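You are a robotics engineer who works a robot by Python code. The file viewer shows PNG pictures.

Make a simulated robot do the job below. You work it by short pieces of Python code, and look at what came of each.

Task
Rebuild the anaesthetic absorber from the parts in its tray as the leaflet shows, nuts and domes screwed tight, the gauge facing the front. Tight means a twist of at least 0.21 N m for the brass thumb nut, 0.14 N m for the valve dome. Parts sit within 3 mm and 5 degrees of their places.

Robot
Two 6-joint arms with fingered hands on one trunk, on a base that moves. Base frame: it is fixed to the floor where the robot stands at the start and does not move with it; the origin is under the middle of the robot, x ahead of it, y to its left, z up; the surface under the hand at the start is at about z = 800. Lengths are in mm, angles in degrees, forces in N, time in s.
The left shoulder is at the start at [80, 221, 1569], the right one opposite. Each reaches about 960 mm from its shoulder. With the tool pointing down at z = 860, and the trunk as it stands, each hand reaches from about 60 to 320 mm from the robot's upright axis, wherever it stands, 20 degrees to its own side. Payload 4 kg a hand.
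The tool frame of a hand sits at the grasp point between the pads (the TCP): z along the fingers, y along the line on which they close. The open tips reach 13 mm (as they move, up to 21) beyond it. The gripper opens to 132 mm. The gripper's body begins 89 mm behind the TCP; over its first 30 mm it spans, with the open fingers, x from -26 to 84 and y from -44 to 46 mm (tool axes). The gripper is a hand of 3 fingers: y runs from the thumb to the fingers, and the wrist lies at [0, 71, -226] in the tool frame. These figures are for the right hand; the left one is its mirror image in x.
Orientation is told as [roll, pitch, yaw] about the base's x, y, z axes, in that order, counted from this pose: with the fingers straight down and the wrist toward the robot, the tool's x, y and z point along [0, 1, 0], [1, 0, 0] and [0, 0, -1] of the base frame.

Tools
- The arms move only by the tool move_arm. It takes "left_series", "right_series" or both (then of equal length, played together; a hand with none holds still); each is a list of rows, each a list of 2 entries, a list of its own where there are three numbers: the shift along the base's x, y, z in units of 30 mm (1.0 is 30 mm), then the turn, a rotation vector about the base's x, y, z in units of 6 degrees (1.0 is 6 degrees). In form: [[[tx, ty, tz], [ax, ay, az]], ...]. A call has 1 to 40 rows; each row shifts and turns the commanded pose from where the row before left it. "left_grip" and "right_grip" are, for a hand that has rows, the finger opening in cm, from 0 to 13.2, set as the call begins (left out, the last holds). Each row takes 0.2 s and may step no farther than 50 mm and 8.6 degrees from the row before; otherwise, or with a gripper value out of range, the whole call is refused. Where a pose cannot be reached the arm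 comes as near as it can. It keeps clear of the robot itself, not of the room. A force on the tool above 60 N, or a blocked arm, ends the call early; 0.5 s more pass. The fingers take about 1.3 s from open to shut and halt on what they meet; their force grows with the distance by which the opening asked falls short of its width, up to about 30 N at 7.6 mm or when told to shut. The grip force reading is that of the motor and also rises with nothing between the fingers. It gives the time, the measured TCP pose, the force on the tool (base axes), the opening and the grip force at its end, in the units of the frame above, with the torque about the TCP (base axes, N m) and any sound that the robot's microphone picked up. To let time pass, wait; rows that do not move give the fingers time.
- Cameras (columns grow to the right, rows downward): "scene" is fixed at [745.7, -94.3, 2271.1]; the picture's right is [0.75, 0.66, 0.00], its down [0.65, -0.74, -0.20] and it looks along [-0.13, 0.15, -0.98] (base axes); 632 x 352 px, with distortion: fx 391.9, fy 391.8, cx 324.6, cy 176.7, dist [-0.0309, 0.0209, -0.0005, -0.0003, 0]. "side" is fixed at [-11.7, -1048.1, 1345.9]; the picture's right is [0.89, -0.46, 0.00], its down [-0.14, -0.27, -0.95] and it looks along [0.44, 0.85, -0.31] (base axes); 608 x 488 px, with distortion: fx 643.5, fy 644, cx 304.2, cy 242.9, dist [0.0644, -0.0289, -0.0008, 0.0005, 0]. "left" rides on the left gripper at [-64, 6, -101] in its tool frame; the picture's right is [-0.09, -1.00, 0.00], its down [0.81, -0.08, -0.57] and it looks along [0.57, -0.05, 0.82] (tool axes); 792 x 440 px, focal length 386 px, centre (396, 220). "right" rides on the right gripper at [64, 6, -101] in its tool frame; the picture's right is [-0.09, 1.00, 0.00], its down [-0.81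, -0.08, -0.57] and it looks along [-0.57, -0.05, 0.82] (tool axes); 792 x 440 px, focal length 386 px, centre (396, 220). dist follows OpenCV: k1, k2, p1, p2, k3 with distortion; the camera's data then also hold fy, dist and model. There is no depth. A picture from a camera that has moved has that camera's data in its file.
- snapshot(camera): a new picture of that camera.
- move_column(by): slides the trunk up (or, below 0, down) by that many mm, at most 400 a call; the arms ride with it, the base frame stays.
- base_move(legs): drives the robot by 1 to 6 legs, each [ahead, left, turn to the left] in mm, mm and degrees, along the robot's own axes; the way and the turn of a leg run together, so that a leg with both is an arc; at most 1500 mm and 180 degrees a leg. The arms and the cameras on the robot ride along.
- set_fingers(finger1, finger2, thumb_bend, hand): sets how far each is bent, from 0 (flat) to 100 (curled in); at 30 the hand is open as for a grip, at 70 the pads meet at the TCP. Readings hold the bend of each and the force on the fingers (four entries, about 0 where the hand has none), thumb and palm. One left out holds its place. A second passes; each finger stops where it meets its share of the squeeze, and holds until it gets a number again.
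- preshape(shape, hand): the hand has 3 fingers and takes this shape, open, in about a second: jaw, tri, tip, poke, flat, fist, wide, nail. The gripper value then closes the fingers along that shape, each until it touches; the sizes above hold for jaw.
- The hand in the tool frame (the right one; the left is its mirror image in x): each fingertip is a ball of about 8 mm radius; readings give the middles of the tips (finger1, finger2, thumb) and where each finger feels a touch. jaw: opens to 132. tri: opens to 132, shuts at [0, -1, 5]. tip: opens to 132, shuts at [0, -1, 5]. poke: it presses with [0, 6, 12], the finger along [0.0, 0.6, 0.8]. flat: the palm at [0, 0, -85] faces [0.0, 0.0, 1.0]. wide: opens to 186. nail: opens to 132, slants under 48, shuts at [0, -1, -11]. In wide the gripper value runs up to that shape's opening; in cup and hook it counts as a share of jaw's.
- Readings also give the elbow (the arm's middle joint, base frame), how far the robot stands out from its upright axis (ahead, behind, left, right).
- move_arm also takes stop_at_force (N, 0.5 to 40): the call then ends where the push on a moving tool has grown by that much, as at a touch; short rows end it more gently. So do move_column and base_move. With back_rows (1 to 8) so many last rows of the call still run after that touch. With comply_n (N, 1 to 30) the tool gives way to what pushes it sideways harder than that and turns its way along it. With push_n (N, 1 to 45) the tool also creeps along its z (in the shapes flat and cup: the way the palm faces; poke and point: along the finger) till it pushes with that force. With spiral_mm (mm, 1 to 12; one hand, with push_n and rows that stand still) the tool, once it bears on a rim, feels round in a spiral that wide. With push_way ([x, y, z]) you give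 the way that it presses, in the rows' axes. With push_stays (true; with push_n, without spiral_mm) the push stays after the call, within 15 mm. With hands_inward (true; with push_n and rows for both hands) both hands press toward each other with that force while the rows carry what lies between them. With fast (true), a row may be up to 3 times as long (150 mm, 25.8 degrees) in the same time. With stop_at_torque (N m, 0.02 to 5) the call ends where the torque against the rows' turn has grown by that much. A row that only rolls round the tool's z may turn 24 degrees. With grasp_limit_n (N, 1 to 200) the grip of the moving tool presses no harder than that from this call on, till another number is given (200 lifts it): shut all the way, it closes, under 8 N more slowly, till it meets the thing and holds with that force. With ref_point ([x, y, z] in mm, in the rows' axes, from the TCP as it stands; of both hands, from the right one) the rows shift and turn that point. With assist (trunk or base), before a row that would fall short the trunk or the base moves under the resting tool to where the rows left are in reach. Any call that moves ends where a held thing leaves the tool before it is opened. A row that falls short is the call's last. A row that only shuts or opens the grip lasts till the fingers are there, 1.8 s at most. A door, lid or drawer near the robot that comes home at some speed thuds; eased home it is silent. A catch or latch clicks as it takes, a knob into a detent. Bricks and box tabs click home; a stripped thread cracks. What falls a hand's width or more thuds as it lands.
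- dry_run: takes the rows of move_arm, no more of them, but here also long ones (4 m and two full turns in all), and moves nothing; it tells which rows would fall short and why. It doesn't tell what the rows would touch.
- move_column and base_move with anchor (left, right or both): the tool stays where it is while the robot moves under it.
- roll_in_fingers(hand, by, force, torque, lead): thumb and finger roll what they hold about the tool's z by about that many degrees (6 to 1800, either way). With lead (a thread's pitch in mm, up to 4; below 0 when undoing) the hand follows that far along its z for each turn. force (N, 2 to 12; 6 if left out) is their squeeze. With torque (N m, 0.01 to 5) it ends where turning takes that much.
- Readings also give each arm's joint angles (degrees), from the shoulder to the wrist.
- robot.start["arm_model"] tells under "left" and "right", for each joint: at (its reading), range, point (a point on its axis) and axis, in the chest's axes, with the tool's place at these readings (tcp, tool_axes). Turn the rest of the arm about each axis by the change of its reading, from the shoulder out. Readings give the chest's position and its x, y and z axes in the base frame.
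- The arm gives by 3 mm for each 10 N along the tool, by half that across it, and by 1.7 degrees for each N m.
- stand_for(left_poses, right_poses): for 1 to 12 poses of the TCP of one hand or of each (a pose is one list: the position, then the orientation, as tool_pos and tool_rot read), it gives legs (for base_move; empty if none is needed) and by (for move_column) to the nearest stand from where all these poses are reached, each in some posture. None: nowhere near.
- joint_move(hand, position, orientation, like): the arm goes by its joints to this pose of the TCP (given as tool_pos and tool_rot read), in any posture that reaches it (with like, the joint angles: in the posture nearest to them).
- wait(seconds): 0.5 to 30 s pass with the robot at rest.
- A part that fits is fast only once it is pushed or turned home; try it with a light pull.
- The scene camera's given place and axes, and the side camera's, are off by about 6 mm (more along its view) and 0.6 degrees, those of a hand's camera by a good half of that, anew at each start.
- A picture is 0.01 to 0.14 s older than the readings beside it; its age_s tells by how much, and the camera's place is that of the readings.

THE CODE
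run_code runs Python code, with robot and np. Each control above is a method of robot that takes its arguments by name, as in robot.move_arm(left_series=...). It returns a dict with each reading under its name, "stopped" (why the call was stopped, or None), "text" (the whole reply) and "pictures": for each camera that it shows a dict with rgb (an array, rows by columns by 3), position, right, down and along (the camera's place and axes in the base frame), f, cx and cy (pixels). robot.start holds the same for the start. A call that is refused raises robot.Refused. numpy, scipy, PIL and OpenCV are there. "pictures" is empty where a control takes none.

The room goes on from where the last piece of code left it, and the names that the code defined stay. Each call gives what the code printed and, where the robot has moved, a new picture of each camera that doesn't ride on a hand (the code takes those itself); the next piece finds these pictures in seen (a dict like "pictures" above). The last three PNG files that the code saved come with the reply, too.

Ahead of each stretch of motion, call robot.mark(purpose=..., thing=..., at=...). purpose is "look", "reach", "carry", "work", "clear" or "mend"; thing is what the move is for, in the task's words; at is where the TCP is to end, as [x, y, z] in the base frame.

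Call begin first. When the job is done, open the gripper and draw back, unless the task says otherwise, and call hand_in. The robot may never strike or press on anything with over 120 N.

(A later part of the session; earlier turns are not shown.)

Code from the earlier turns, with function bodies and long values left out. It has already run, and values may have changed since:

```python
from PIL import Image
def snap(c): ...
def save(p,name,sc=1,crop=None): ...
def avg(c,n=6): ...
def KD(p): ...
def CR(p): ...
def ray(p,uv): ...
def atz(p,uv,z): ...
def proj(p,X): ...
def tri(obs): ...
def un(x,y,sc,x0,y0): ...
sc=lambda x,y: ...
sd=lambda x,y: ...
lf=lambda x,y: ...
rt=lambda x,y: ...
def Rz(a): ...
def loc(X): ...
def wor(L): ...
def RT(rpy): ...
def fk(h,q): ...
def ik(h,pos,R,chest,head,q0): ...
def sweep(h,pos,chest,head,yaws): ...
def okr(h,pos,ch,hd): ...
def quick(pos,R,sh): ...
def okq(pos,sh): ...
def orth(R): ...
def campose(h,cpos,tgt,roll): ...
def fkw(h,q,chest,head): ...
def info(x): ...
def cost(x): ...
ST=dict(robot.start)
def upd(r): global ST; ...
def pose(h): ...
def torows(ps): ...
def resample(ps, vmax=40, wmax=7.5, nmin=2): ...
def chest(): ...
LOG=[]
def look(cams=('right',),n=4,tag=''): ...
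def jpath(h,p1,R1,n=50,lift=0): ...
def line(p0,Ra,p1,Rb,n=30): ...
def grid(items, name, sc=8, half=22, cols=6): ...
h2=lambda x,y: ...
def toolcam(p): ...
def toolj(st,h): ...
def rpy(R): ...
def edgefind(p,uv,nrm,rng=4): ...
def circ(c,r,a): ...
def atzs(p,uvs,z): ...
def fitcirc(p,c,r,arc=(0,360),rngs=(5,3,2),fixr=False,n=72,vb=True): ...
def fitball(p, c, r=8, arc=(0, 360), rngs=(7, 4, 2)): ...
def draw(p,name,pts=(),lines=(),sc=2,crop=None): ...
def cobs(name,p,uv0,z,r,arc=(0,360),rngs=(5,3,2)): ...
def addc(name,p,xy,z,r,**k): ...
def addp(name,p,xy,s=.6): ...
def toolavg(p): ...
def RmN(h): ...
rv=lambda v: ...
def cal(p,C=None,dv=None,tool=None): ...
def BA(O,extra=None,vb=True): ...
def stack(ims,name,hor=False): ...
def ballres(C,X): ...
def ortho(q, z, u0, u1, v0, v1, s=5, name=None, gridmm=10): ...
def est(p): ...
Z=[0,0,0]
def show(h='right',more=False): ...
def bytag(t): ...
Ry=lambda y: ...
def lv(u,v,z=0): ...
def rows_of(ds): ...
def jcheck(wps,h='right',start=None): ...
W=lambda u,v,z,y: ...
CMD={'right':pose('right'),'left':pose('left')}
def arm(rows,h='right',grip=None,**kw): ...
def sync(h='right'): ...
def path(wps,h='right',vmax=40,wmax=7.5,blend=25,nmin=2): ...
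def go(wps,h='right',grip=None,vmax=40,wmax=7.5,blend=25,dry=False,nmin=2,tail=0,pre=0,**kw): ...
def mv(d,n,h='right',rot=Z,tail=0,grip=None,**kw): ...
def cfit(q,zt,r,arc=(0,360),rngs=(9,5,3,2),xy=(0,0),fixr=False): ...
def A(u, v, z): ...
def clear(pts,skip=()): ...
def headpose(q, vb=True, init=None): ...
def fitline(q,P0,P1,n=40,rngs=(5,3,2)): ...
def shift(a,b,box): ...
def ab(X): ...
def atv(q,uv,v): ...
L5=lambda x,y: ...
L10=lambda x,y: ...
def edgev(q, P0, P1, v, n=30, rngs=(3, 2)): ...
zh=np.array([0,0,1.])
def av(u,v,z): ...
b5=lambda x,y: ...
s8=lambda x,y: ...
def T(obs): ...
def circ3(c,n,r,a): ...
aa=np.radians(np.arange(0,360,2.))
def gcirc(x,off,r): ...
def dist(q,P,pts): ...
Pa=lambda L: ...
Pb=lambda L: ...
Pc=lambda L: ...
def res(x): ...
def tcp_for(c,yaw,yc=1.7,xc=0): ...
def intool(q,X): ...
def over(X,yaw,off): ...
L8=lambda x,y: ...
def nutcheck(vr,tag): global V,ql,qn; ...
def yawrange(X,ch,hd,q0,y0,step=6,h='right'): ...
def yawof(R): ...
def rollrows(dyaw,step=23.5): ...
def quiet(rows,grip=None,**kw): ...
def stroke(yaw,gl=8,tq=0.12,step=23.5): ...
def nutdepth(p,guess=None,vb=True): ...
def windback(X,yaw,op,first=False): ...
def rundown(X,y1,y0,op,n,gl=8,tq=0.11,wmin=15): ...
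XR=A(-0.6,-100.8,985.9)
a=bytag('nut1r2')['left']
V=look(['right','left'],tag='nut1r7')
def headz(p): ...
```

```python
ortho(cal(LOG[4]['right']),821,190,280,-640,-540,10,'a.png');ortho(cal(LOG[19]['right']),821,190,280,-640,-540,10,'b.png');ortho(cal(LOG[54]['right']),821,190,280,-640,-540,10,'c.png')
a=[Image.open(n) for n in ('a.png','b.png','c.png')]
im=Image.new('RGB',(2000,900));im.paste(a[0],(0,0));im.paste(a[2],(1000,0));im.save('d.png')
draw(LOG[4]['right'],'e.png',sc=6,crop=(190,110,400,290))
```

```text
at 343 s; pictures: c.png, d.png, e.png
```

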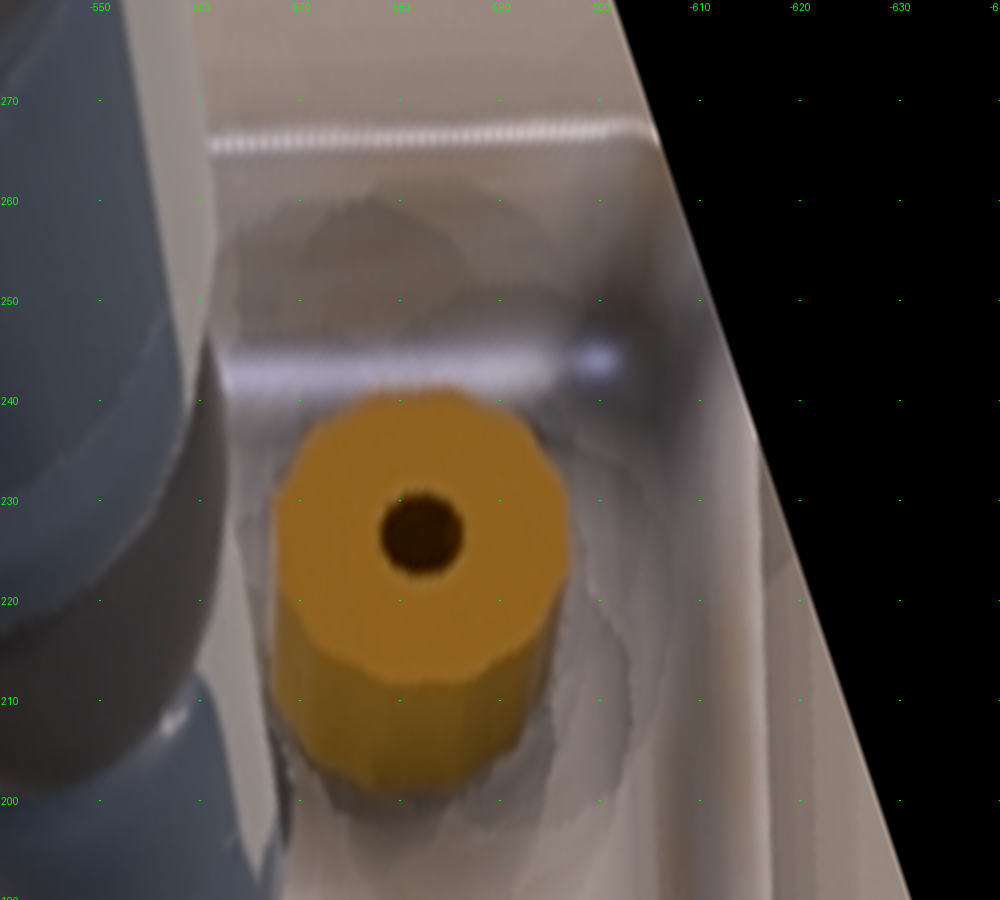

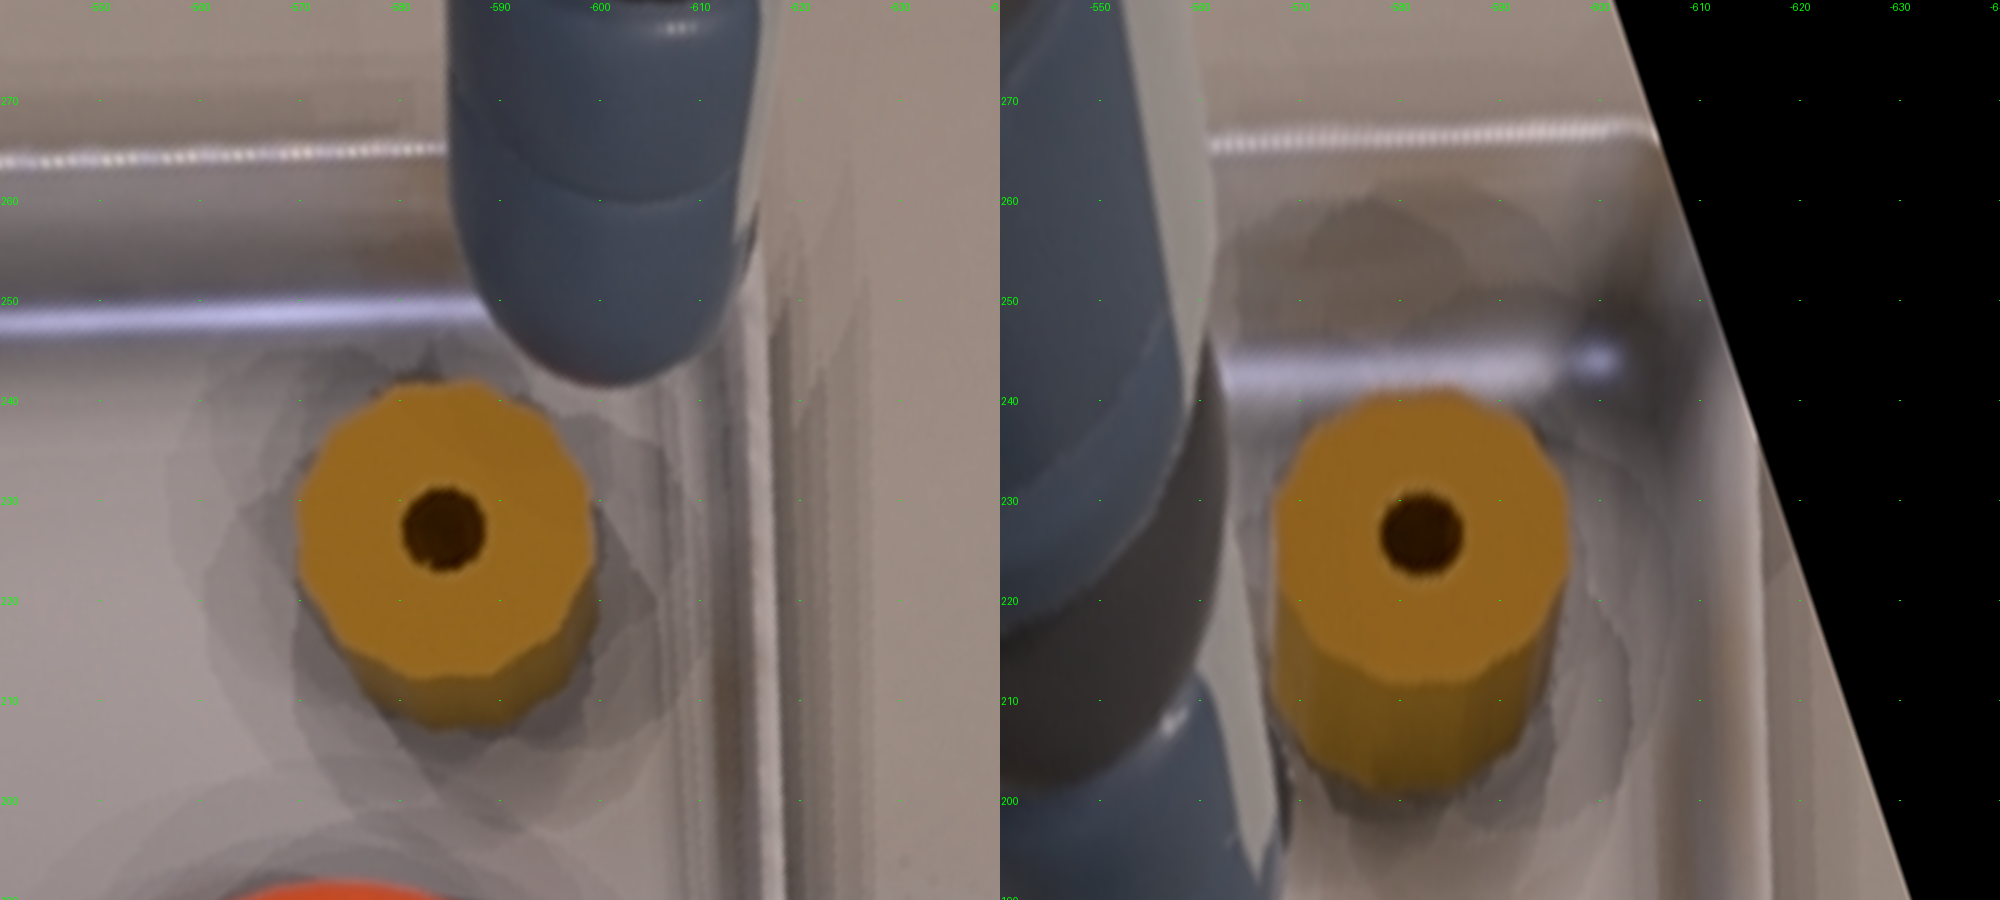

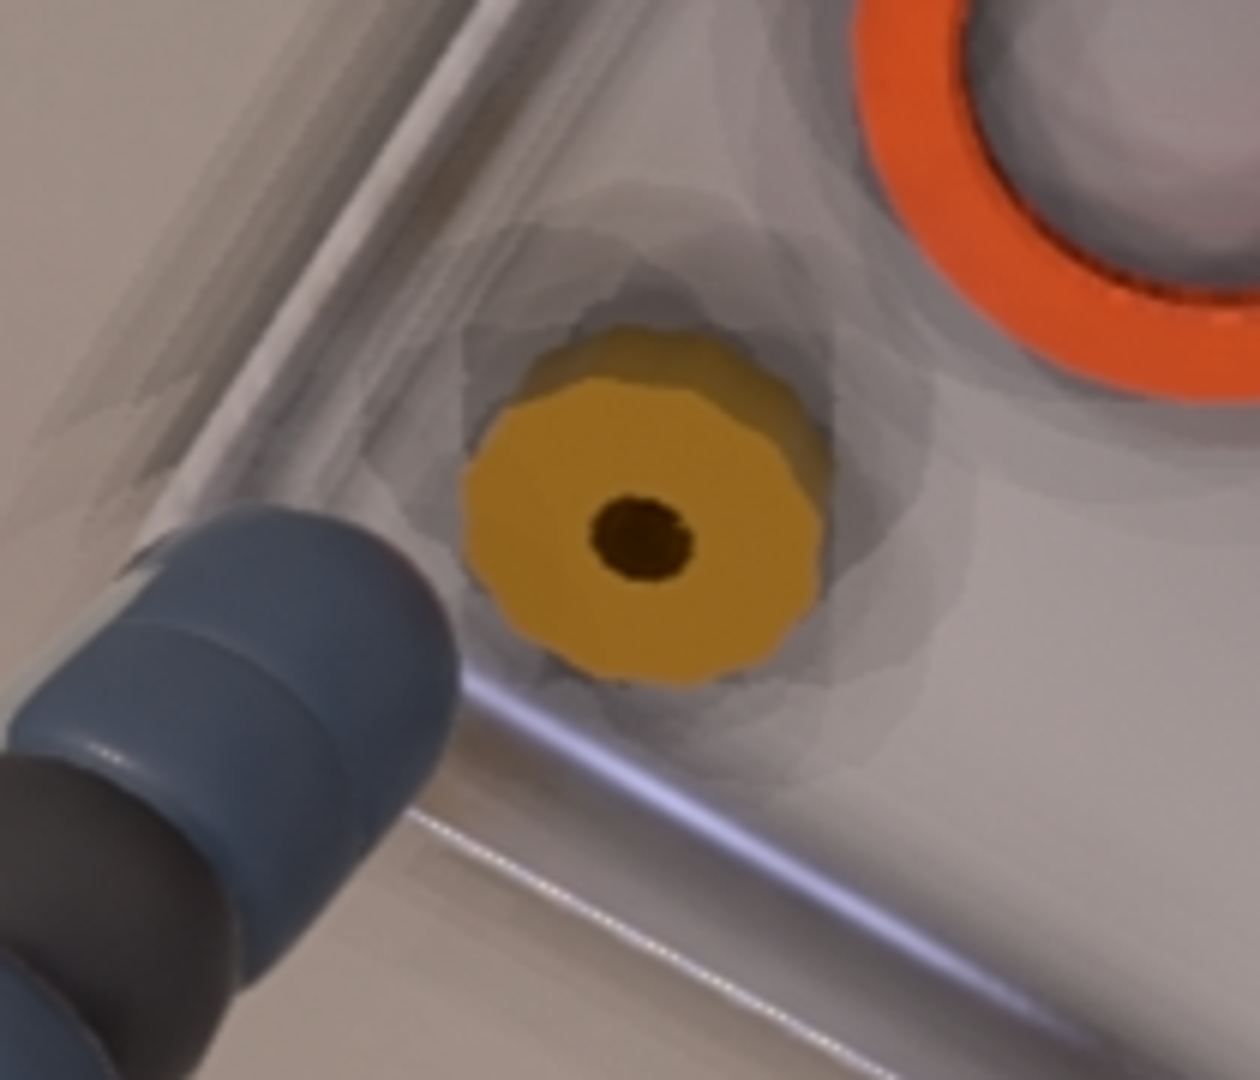

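```python
N2=np.array([228.2,-583.6]);yw=160.5;t=tcp_for(N2,yw,1.2)
p,R=pose('right');sync()
wps=[(p+[0,0,32],Ry(217)),W(60,-230,1000,190),W(200,-535,880,163),W(*t,838,yw)]
jcheck(wps)
robot.mark(purpose='reach',thing='brass thumb nut',at=wor([*t,820]).round().tolist())
r=go(wps,grip=3.5,pre=1,vmax=42,wmax=8,grasp_limit_n=10)
V=look(['right'],tag='nut2near');qn=cal(V['right'])
c,r_,e=fitcirc(qn,wor([*N2,819.5]),4.25,rngs=(6,3,2));print(intool(qn,c))
save(V['right'],'r.png',sc=2)
```

```text
[   1.  -97. 1016.] [   0.    0. -143.] q [ -39.   13.    0.  114.  -12.  -89. -164.] err 0.0 maxj6 89 elbow [-298. -302. 1066.] wrist [ -66. -119. 1242.]
[  60. -230. 1000.] [   0.    0. -170.] q [ -23.   11.    0.  113.  -19.  -89. -155.] err 0.0 maxj6 89 elbow [-290. -335. 1063.] wrist [ -10. -220. 1226.]
[ 200. -535.  880.] [  0.   0. 163.] q [  12.   27.    0.   69.  -17.  -60. -153.] err 0.0 maxj6 85 elbow [-194. -421. 1106.] wrist [ 142. -494. 1106.]
[ 229. -584.  838.] [  0.   0. 160.] q [  16.   37.    0.   45.  -20.  -46. -149.] err 0.0 maxj6 58 elbow [-147. -448. 1147.] wrist [ 173. -541. 1064.]
t 349.0 right pos [ 832.9 -205.2  839.8] loc [ 229.87 -584.33  839.8 ] rot [0.0, 0.3, 160.9] F [-1.0, 0.7, 0.7] T [0.0, 0.01, 0.04] w 34.2 gf 0.1
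   q [15.7, 35.4, 0.0, 49.1, -18.8, -47.9, -150.2] chz 1421.3 tips [[11.9, 25.4, 5.0], [-12.3, 25.1, 4.8], [0.2, -25.1, 3.7]] ff [0.1, 0.1, 0.0, 0.0, 0.0, 0.0] bend [60.0, 60.0, 60.0]
   | right joints allow a turn about the tool's z of: [40.0, -10.0]
  circ c [ 831.68 -204.38  819.5 ] loc [ 228.97 -583.17  819.5 ] r 4.32 n 72 mad 0.08
[-0.34  1.58 21.05]
at 349 s; pictures: scene, side, r.png
```

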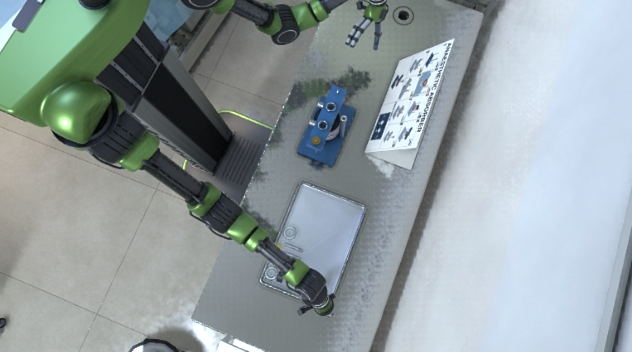

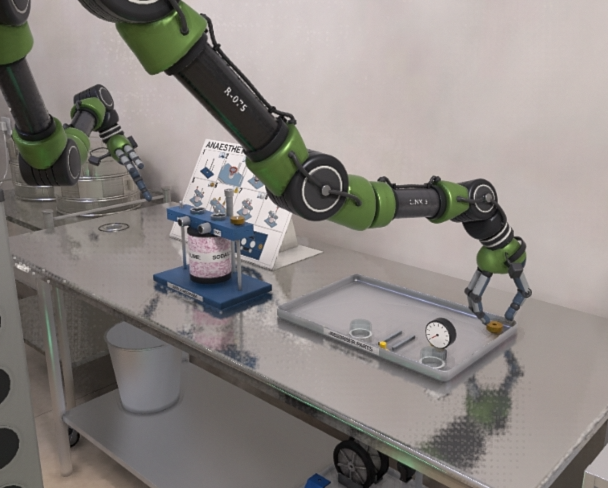

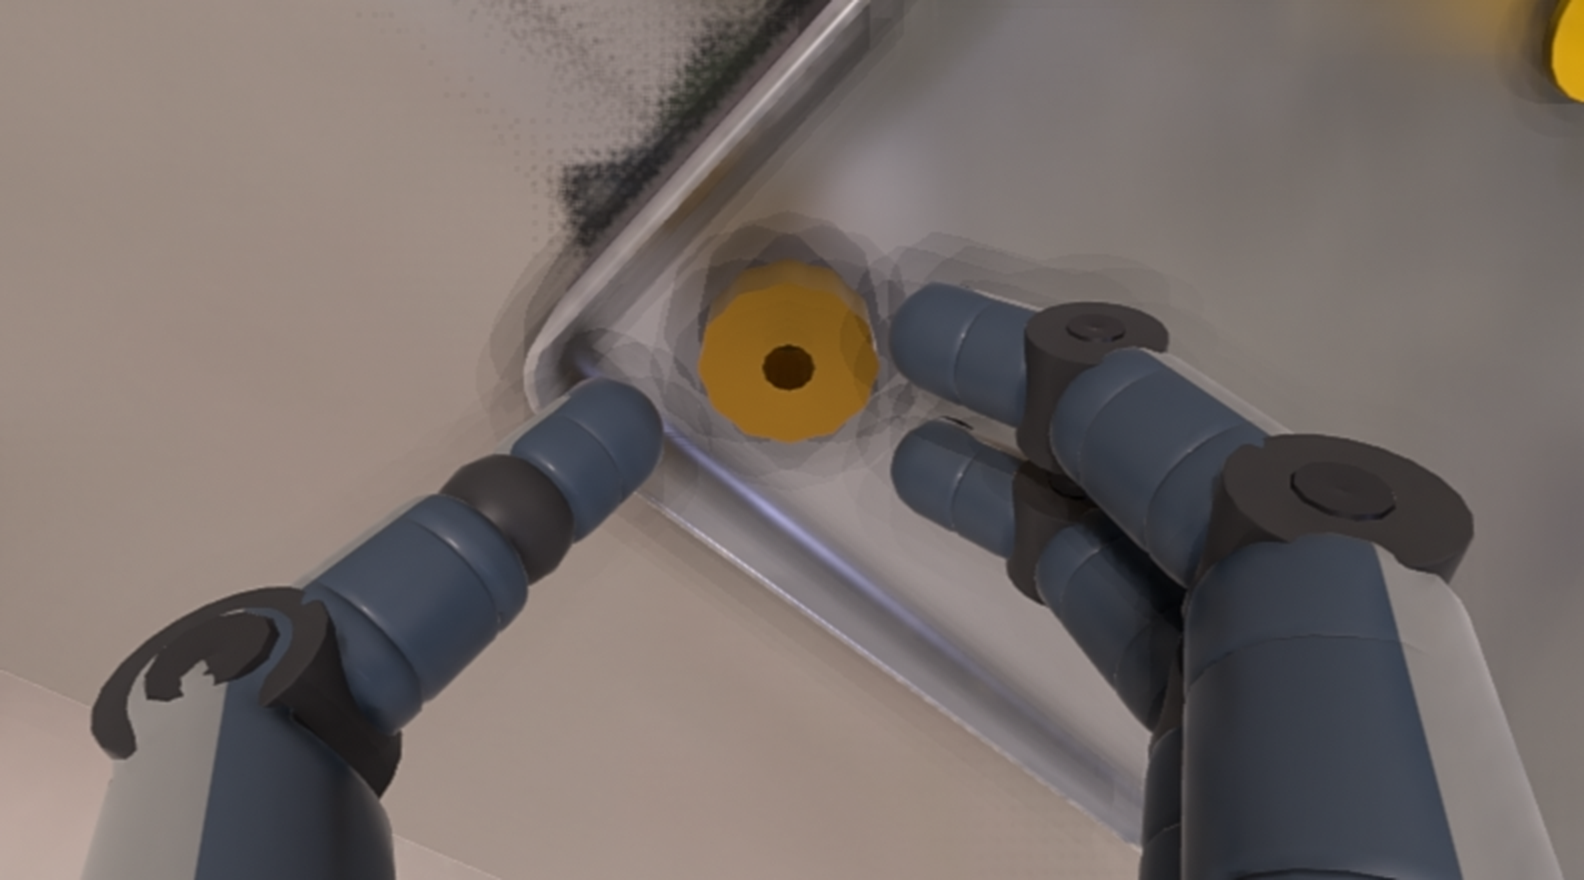

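```python
p,R=pose('right');sync()
d=R[:,1]*(-0.4)+R[:,0]*(-0.3);d[2]=-20.0
r=mv(d,5,stop_at_force=2.5)
V=look(['right'],tag='nut2down');qn=cal(V['right'])
c,r_,e=fitcirc(qn,wor([*N2,819.5]),4.25,rngs=(6,3,2));o=intool(qn,c);print(o)
if not r['stopped'] and abs(o[0])<2.5 and abs(o[1]-1)<3 and o[2]<2.2:
    r=arm([[Z,Z]],grip=0,grasp_limit_n=10)
    V=look(['right'],tag='nut2grip');qg=V['right'];qn=cal(qg)
    c,r_,e=fitcirc(qn,wor([*N2,819.5]),4.25,rngs=(6,3,2));NT=intool(qn,c);print(NT,qn['T'][1].T@zh)
save(V['right'],'r.png',sc=2)
```

```text
t 350.4 right pos [ 832.  -206.   819.6] loc [ 228.76 -584.81  819.6 ] rot [0.0, 0.2, 160.9] F [-0.1, 0.6, 0.7] T [-0.02, 0.0, 0.0] w 34.2 gf 0.0
   q [15.6, 36.7, 0.0, 43.2, -20.4, -43.6, -147.9] chz 1421.4 tips [[11.9, 25.4, 5.0], [-12.3, 25.1, 4.8], [0.2, -25.1, 3.7]] ff [0.6, 0.1, 0.0, 0.0, 0.3, 0.1] bend [60.0, 60.0, 60.0]
   | right_touch: [[9.9, 25.6, 15.5], -, [-4.5, -38.1, -3.2]]
   | right joints allow a turn about the tool's z of: [30.0, -10.0]
  circ c [ 830.21 -206.26  819.5 ] loc [ 226.98 -584.49  819.5 ] r 4.30 n 72 mad 0.07
[1.31 0.95 0.23]
t 351.3 right pos [ 832.2 -205.9  819.9] loc [ 228.98 -584.78  819.9 ] rot [0.0, 0.2, 160.9] F [-0.3, 0.8, 1.5] T [0.0, 0.02, 0.02] w 21.8 gf 7.3
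   q [15.6, 36.8, 0.0, 43.1, -20.4, -43.6, -147.9] chz 1421.3 tips [[12.1, 19.7, 5.6], [-11.4, 18.6, 5.8], [0.6, -21.2, 5.3]] ff [1.2, 0.8, 0.1, 0.1, 1.0, 0.1] bend [63.0, 63.0, 63.0]
   | right_mean force: [-0.14, -0.1, 0.87]
   | right_touch: [[9.8, 16.0, 9.6], [-7.1, 14.5, 4.9], [-2.6, -12.2, 3.9]]
   | right joints allow a turn about the tool's z of: [30.0, -10.0]
  circ c [ 829.99 -205.47  819.5 ] loc [ 227.02 -583.67  819.5 ] r 4.35 n 72 mad 0.07
[0.8  1.59 0.52] [ 0. -0. -1.]
at 351 s; pictures: scene, side, r.png
```

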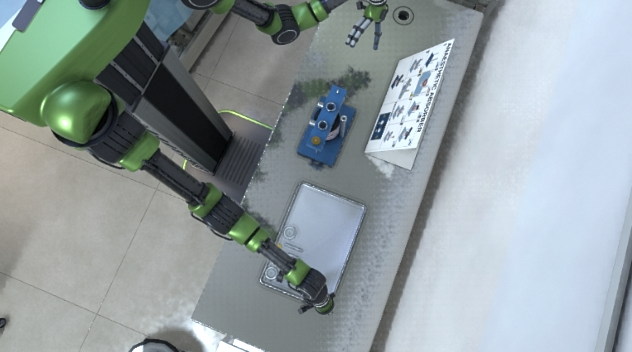

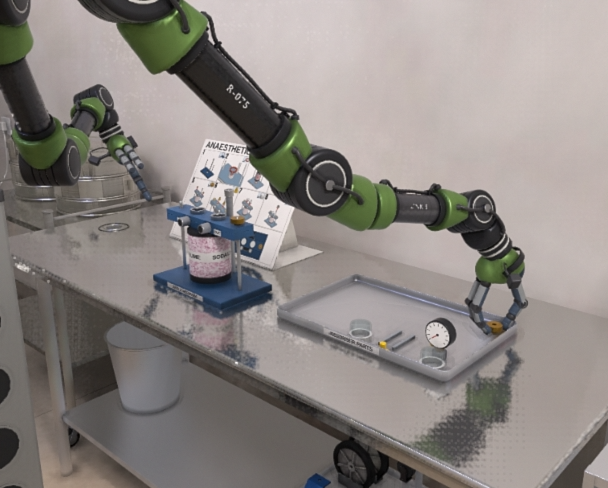

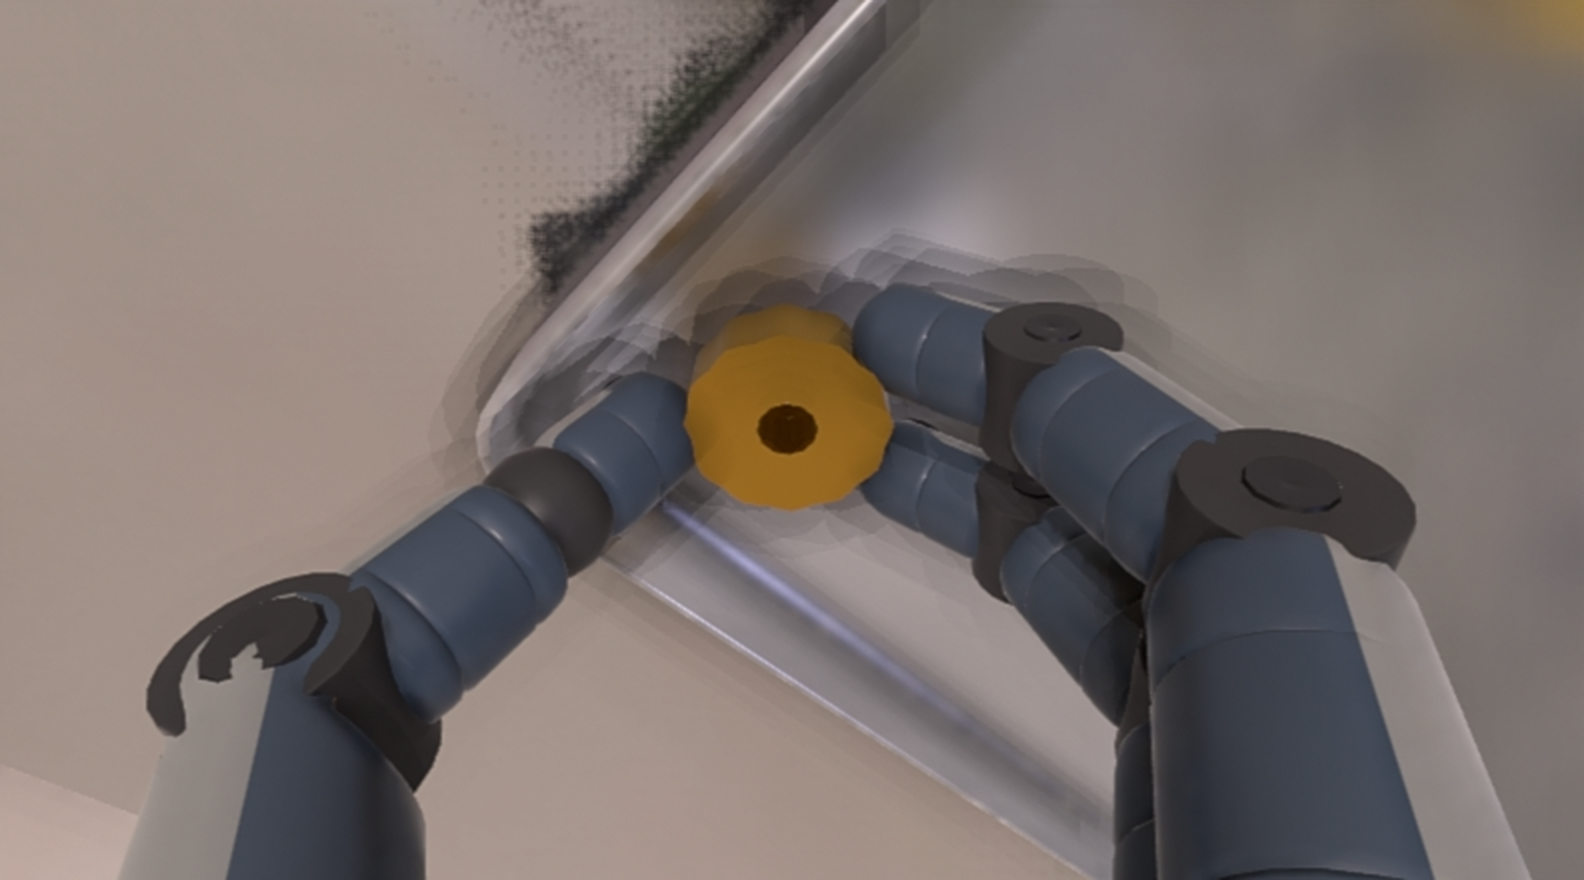

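```python
robot.mark(purpose='carry',thing='brass thumb nut',at=A(0,100,991).round().tolist())
r=arm([[Z,Z]]+rows_of([[0,0,4],[0,0,8],[0,0,12]]))
V=look(['right'],tag='nut2held');s=shift(qg,V['right'],(375,195,417,233));print(s)
if np.abs(s).max()<2.5 and ST['right_grasp_force']>5:
    qn=cal(V['right']);t,R=qn['T'];c,r_,e=fitcirc(qn,t+R@NT,4.25,rngs=(4,3,2),vb=False);NT=intool(qn,c);print(NT)
    NB=NT+[0,0,15.3]
    tgt=over(A(-0.5,99.5,987.5+6),234,NB)
    wps=[W(200,-535,890,164),W(20,-200,1020,190),W(-12,20,1022,224),tgt]
    jcheck(wps)
    r=go(wps,vmax=42,wmax=8)
    V=look(['right','left'],tag='nut2over')
    draw(V['left'],'l.png',sc=8,crop=(170,70,310,180))
save(V['right'],'r.png',sc=2)
```

```text
t 352.6 right pos [ 833.6 -203.6  843.8] loc [ 231.04 -583.04  843.8 ] rot [0.0, 0.3, 160.9] F [0.8, 0.2, 0.1] T [0.02, 0.01, -0.01] w 22.4 gf 10.0
   q [15.6, 35.2, 0.0, 50.0, -18.7, -48.5, -150.4] chz 1421.3 tips [[12.1, 20.8, 5.5], [-11.4, 18.6, 5.8], [-1.0, -18.0, 2.4]] ff [6.3, 3.8, 0.0, 0.0, 9.1, 0.0] bend [63.0, 64.0, 64.0]
   | right_touch: [[8.3, 15.4, 4.8], [-7.6, 15.4, 5.0], [-0.6, -12.4, 3.0]]
   | right joints allow a turn about the tool's z of: [40.0, -10.0]
[3.74 1.96]
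at 353 s; pictures: scene, side, r.png
```

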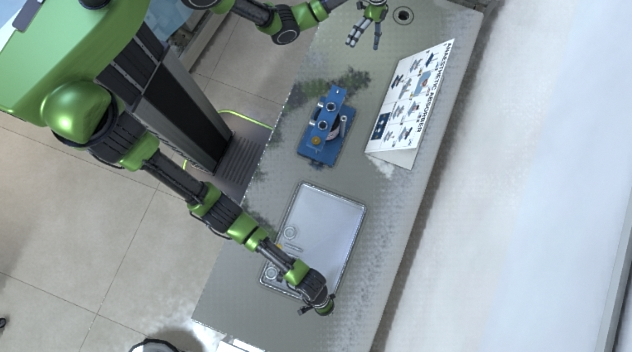

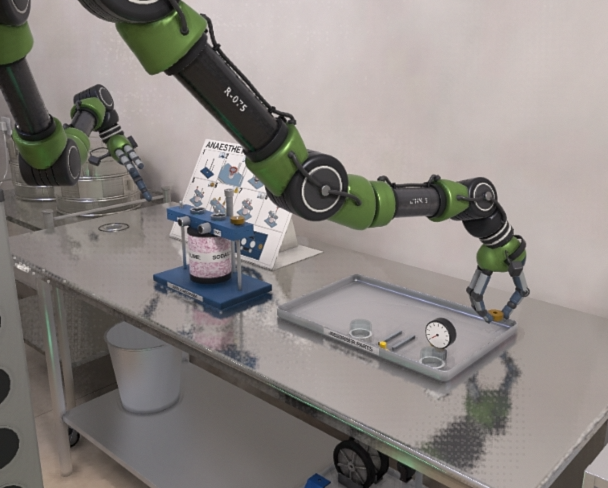

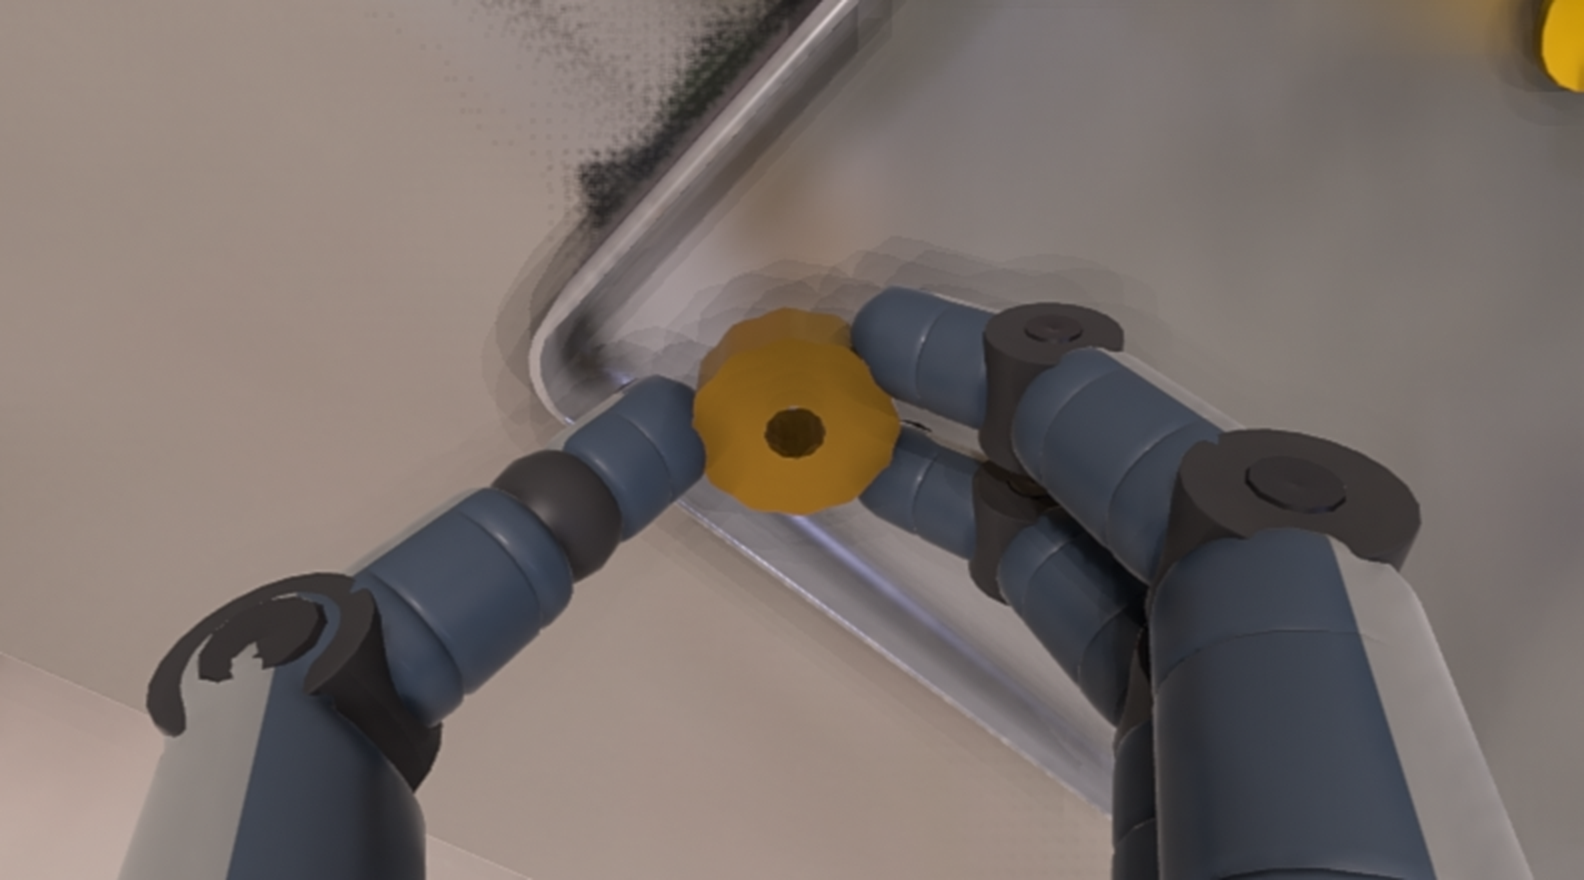

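```python
NT[2]=0.1
qn=cal(V['right']);t,R=qn['T'];c,r_,e=fitcirc(qn,t+R@(NT+[-.3,1.1,0]),4.25,rngs=(4,3,2),vb=False);NT=intool(qn,c);print(NT,r_)
NB=NT+[0,0,15.3]
tgt=over(A(-0.5,99.5,987.5+6),234,NB)
wps=[W(200,-535,890,164),W(20,-200,1020,190),W(-12,20,1022,224),tgt]
jcheck(wps)
r=go(wps,vmax=42,wmax=8)
V=look(['right','left'],tag='nut2over')
draw(V['left'],'l.png',sc=8,crop=(170,70,310,180))
save(V['right'],'r.png',sc=2)
```

```text
[0.26 2.66 0.1 ] 4.386576671598336
[ 200. -535.  890.] [  0.   0. 164.] q [  12.   27.    0.   71.  -16.  -61. -155.] err 0.0 maxj6 61 elbow [-194. -422. 1105.] wrist [ 142. -495. 1116.]
[  20. -200. 1020.] [   0.    0. -170.] q [ -29.   10.    0.  119.  -23.  -95. -152.] err 0.0 maxj6 95 elbow [-303. -329. 1059.] wrist [ -50. -190. 1246.]
[ -12.   20. 1022.] [   0.    0. -136.] q [ -50.   23.    0.  101.  -15.  -86. -160.] err 0.0 maxj6 94 elbow [-275. -243. 1091.] wrist [ -76.  -10. 1248.]
[   1.  104. 1009.] [   0.    0. -126.] q [ -53.   32.    0.   83.  -11.  -77. -164.] err 0.0 maxj6 85 elbow [-254. -197. 1123.] wrist [ -57.   62. 1235.]
t 357.9 right pos [ 398.1  372.1 1009.4] loc [   0.72  101.1  1009.4 ] rot [0.0, -0.1, -126.3] F [0.0, 0.3, -0.4] T [-0.03, 0.01, 0.02] w 22.4 gf 10.1
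   q [-53.2, 31.0, 0.0, 85.2, -11.6, -77.7, -163.7] chz 1422.0 tips [[12.2, 18.9, 4.0], [-11.8, 18.8, 2.9], [-1.0, -18.0, 2.4]] ff [5.9, 4.5, 0.0, 0.1, 9.0, 0.0] bend [63.0, 64.0, 64.0]
   | right_touch: [[7.9, 15.1, 5.2], [-7.5, 14.4, 3.8], [-0.7, -12.6, 2.9]]
   | right joints allow a turn about the tool's z of: [90.0, 0.0]
at 358 s; pictures: scene, side, l.png, r.png
```

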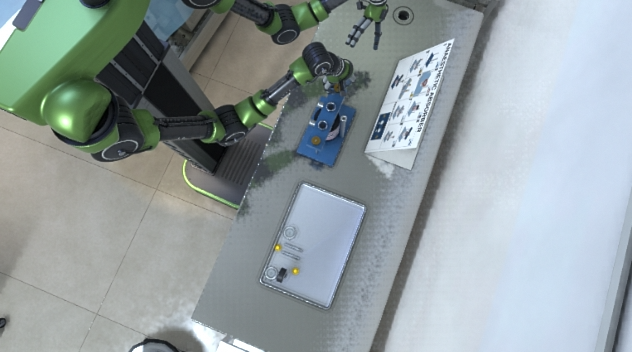

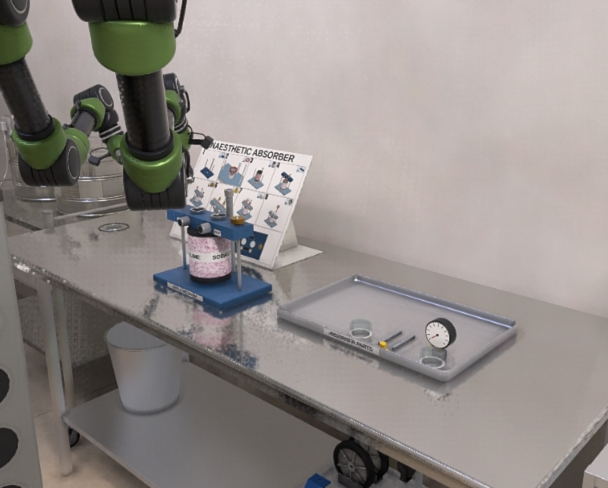

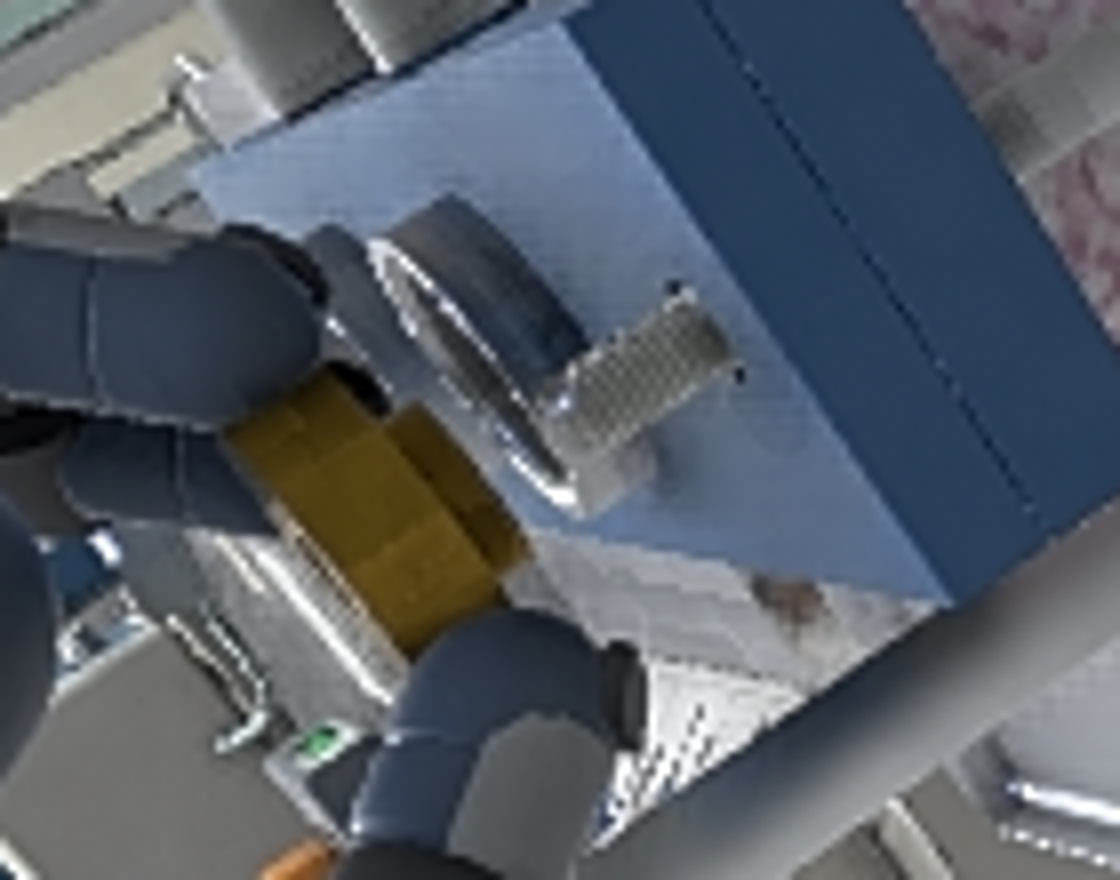

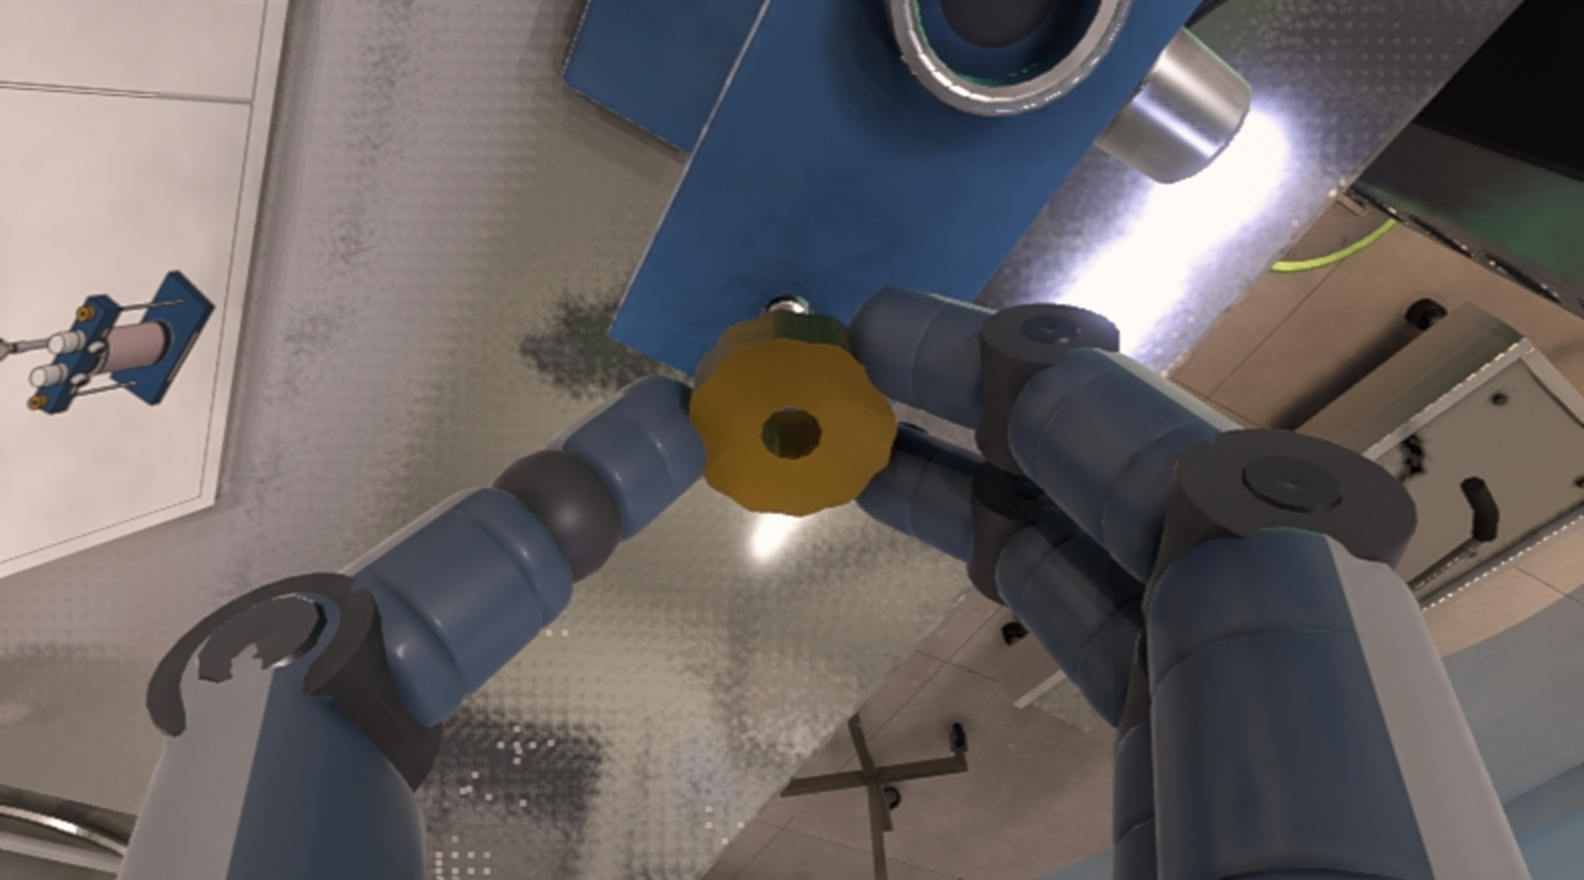

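```python
ql=cal(V['left']);qn=cal(V['right'])
L8b=lambda x,y:un(x,y,8,170,70)
for n,xy in [('nut top f',(222,434)),('nut top b',(410,662)),('wheel bot f',(328,368)),('boss bot f',(417,400)),('boss bot b',(532,553)),('rod f',(570,365)),('rod b',(630,440)),('rod f',(665,303)),('rod b',(725,375))]:
    print(n,atv(ql,L8b(*xy),100).round(1))
def leftcheck():
    t,R=qn['T']
    c,r_,e=fitcirc(qn,t+R@NT,4.25,rngs=(4,3,2),vb=False);print('nut',ab(c).round(2),intool(qn,c).round(2))
    E=[]
    for P0,P1 in [(A(17,120,970.7),A(26,120,970.7)),(A(-28.5,55,970.7),A(-28.5,85,970.7)),(A(27,70,970.7),A(27,115,970.7))]:
        a,b,e=fitline(qn,P0,P1);E.append((ab(a)+ab(b))/2)
    print('head end v %.2f  mid u %.2f w %.2f'%(E[0][1],(E[1][0]+E[2][0])/2,E[2][0]-E[1][0]))
leftcheck()
draw(V['right'],'r.png',sc=12,crop=(350,130,440,190),pts=[proj(qn,np.array([A(-.5+4*np.cos(a),99.5+4*np.sin(a),970.7) for a in aa[::8]]))])
```

```text
nut top f [ -15.3  100.  1009.3]
nut top b [   7.7  100.  1008.9]
wheel bot f [-15.3 100.  999.1]
boss bot f [ -9.5 100.  994.8]
boss bot b [  5.8 100.  994.9]
rod f [ -5.3 100.  982.3]
rod b [  2.6 100.  981.9]
rod f [ -5.3 100.  972.2]
rod b [  2.4 100.  971.5]
nut [  -1.04   97.94 1009.05] [0.19 2.12 0.1 ]
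head end v 118.21  mid u -0.47 w 56.12
at 358 s; pictures: r.png
```

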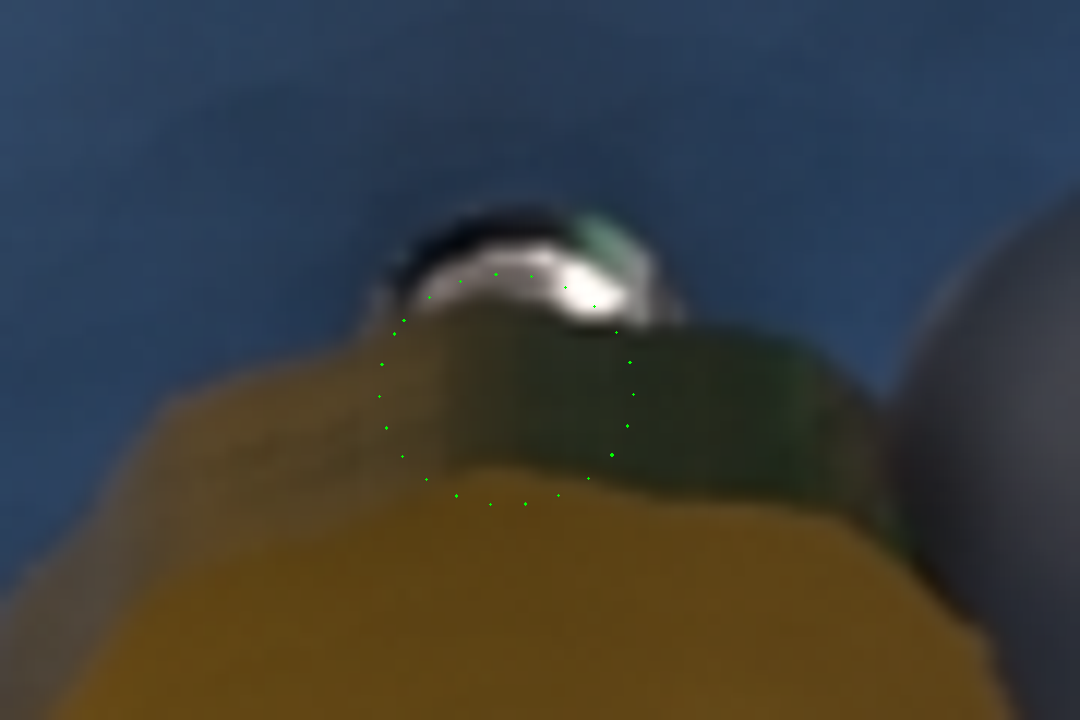

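```python
sync()
r=arm(rows_of([av(0.3,0.1,-2.5)]+[[0,0,-1.8]]*10),stop_at_force=2.5)
V=look(['right','left'],tag='nut2on');qn=cal(V['right']);leftcheck()
draw(V['left'],'l.png',sc=8,crop=(170,70,310,180));save(V['right'],'r.png',sc=2)
```

```text
t 360.4 right pos [396.8 373.5 988.1] loc [ -0.07 102.84 988.1 ] rot [0.0, 0.0, -126.3] F [-0.1, 1.3, 0.6] T [-0.03, -0.02, -0.03] w 21.5 gf 10.2
   q [-53.3, 30.1, 0.0, 83.2, -11.8, -74.8, -163.0] chz 1422.0 tips [[11.9, 17.8, 4.9], [-11.8, 18.8, 2.9], [0.9, -18.7, 4.1]] ff [6.2, 4.2, 0.1, 0.0, 9.2, 0.0] bend [64.0, 65.0, 64.0]
   | right_touch: [[8.2, 14.1, 5.5], [-7.3, 14.0, 3.6], [-0.7, -12.9, 4.1]]
   | right joints allow a turn about the tool's z of: [90.0, 0.0]
nut [ -0.72 100.36 988.93] [-0.12  1.34  0.1 ]
head end v 120.20  mid u 0.05 w 55.95
at 360 s; pictures: scene, side, l.png, r.png
```

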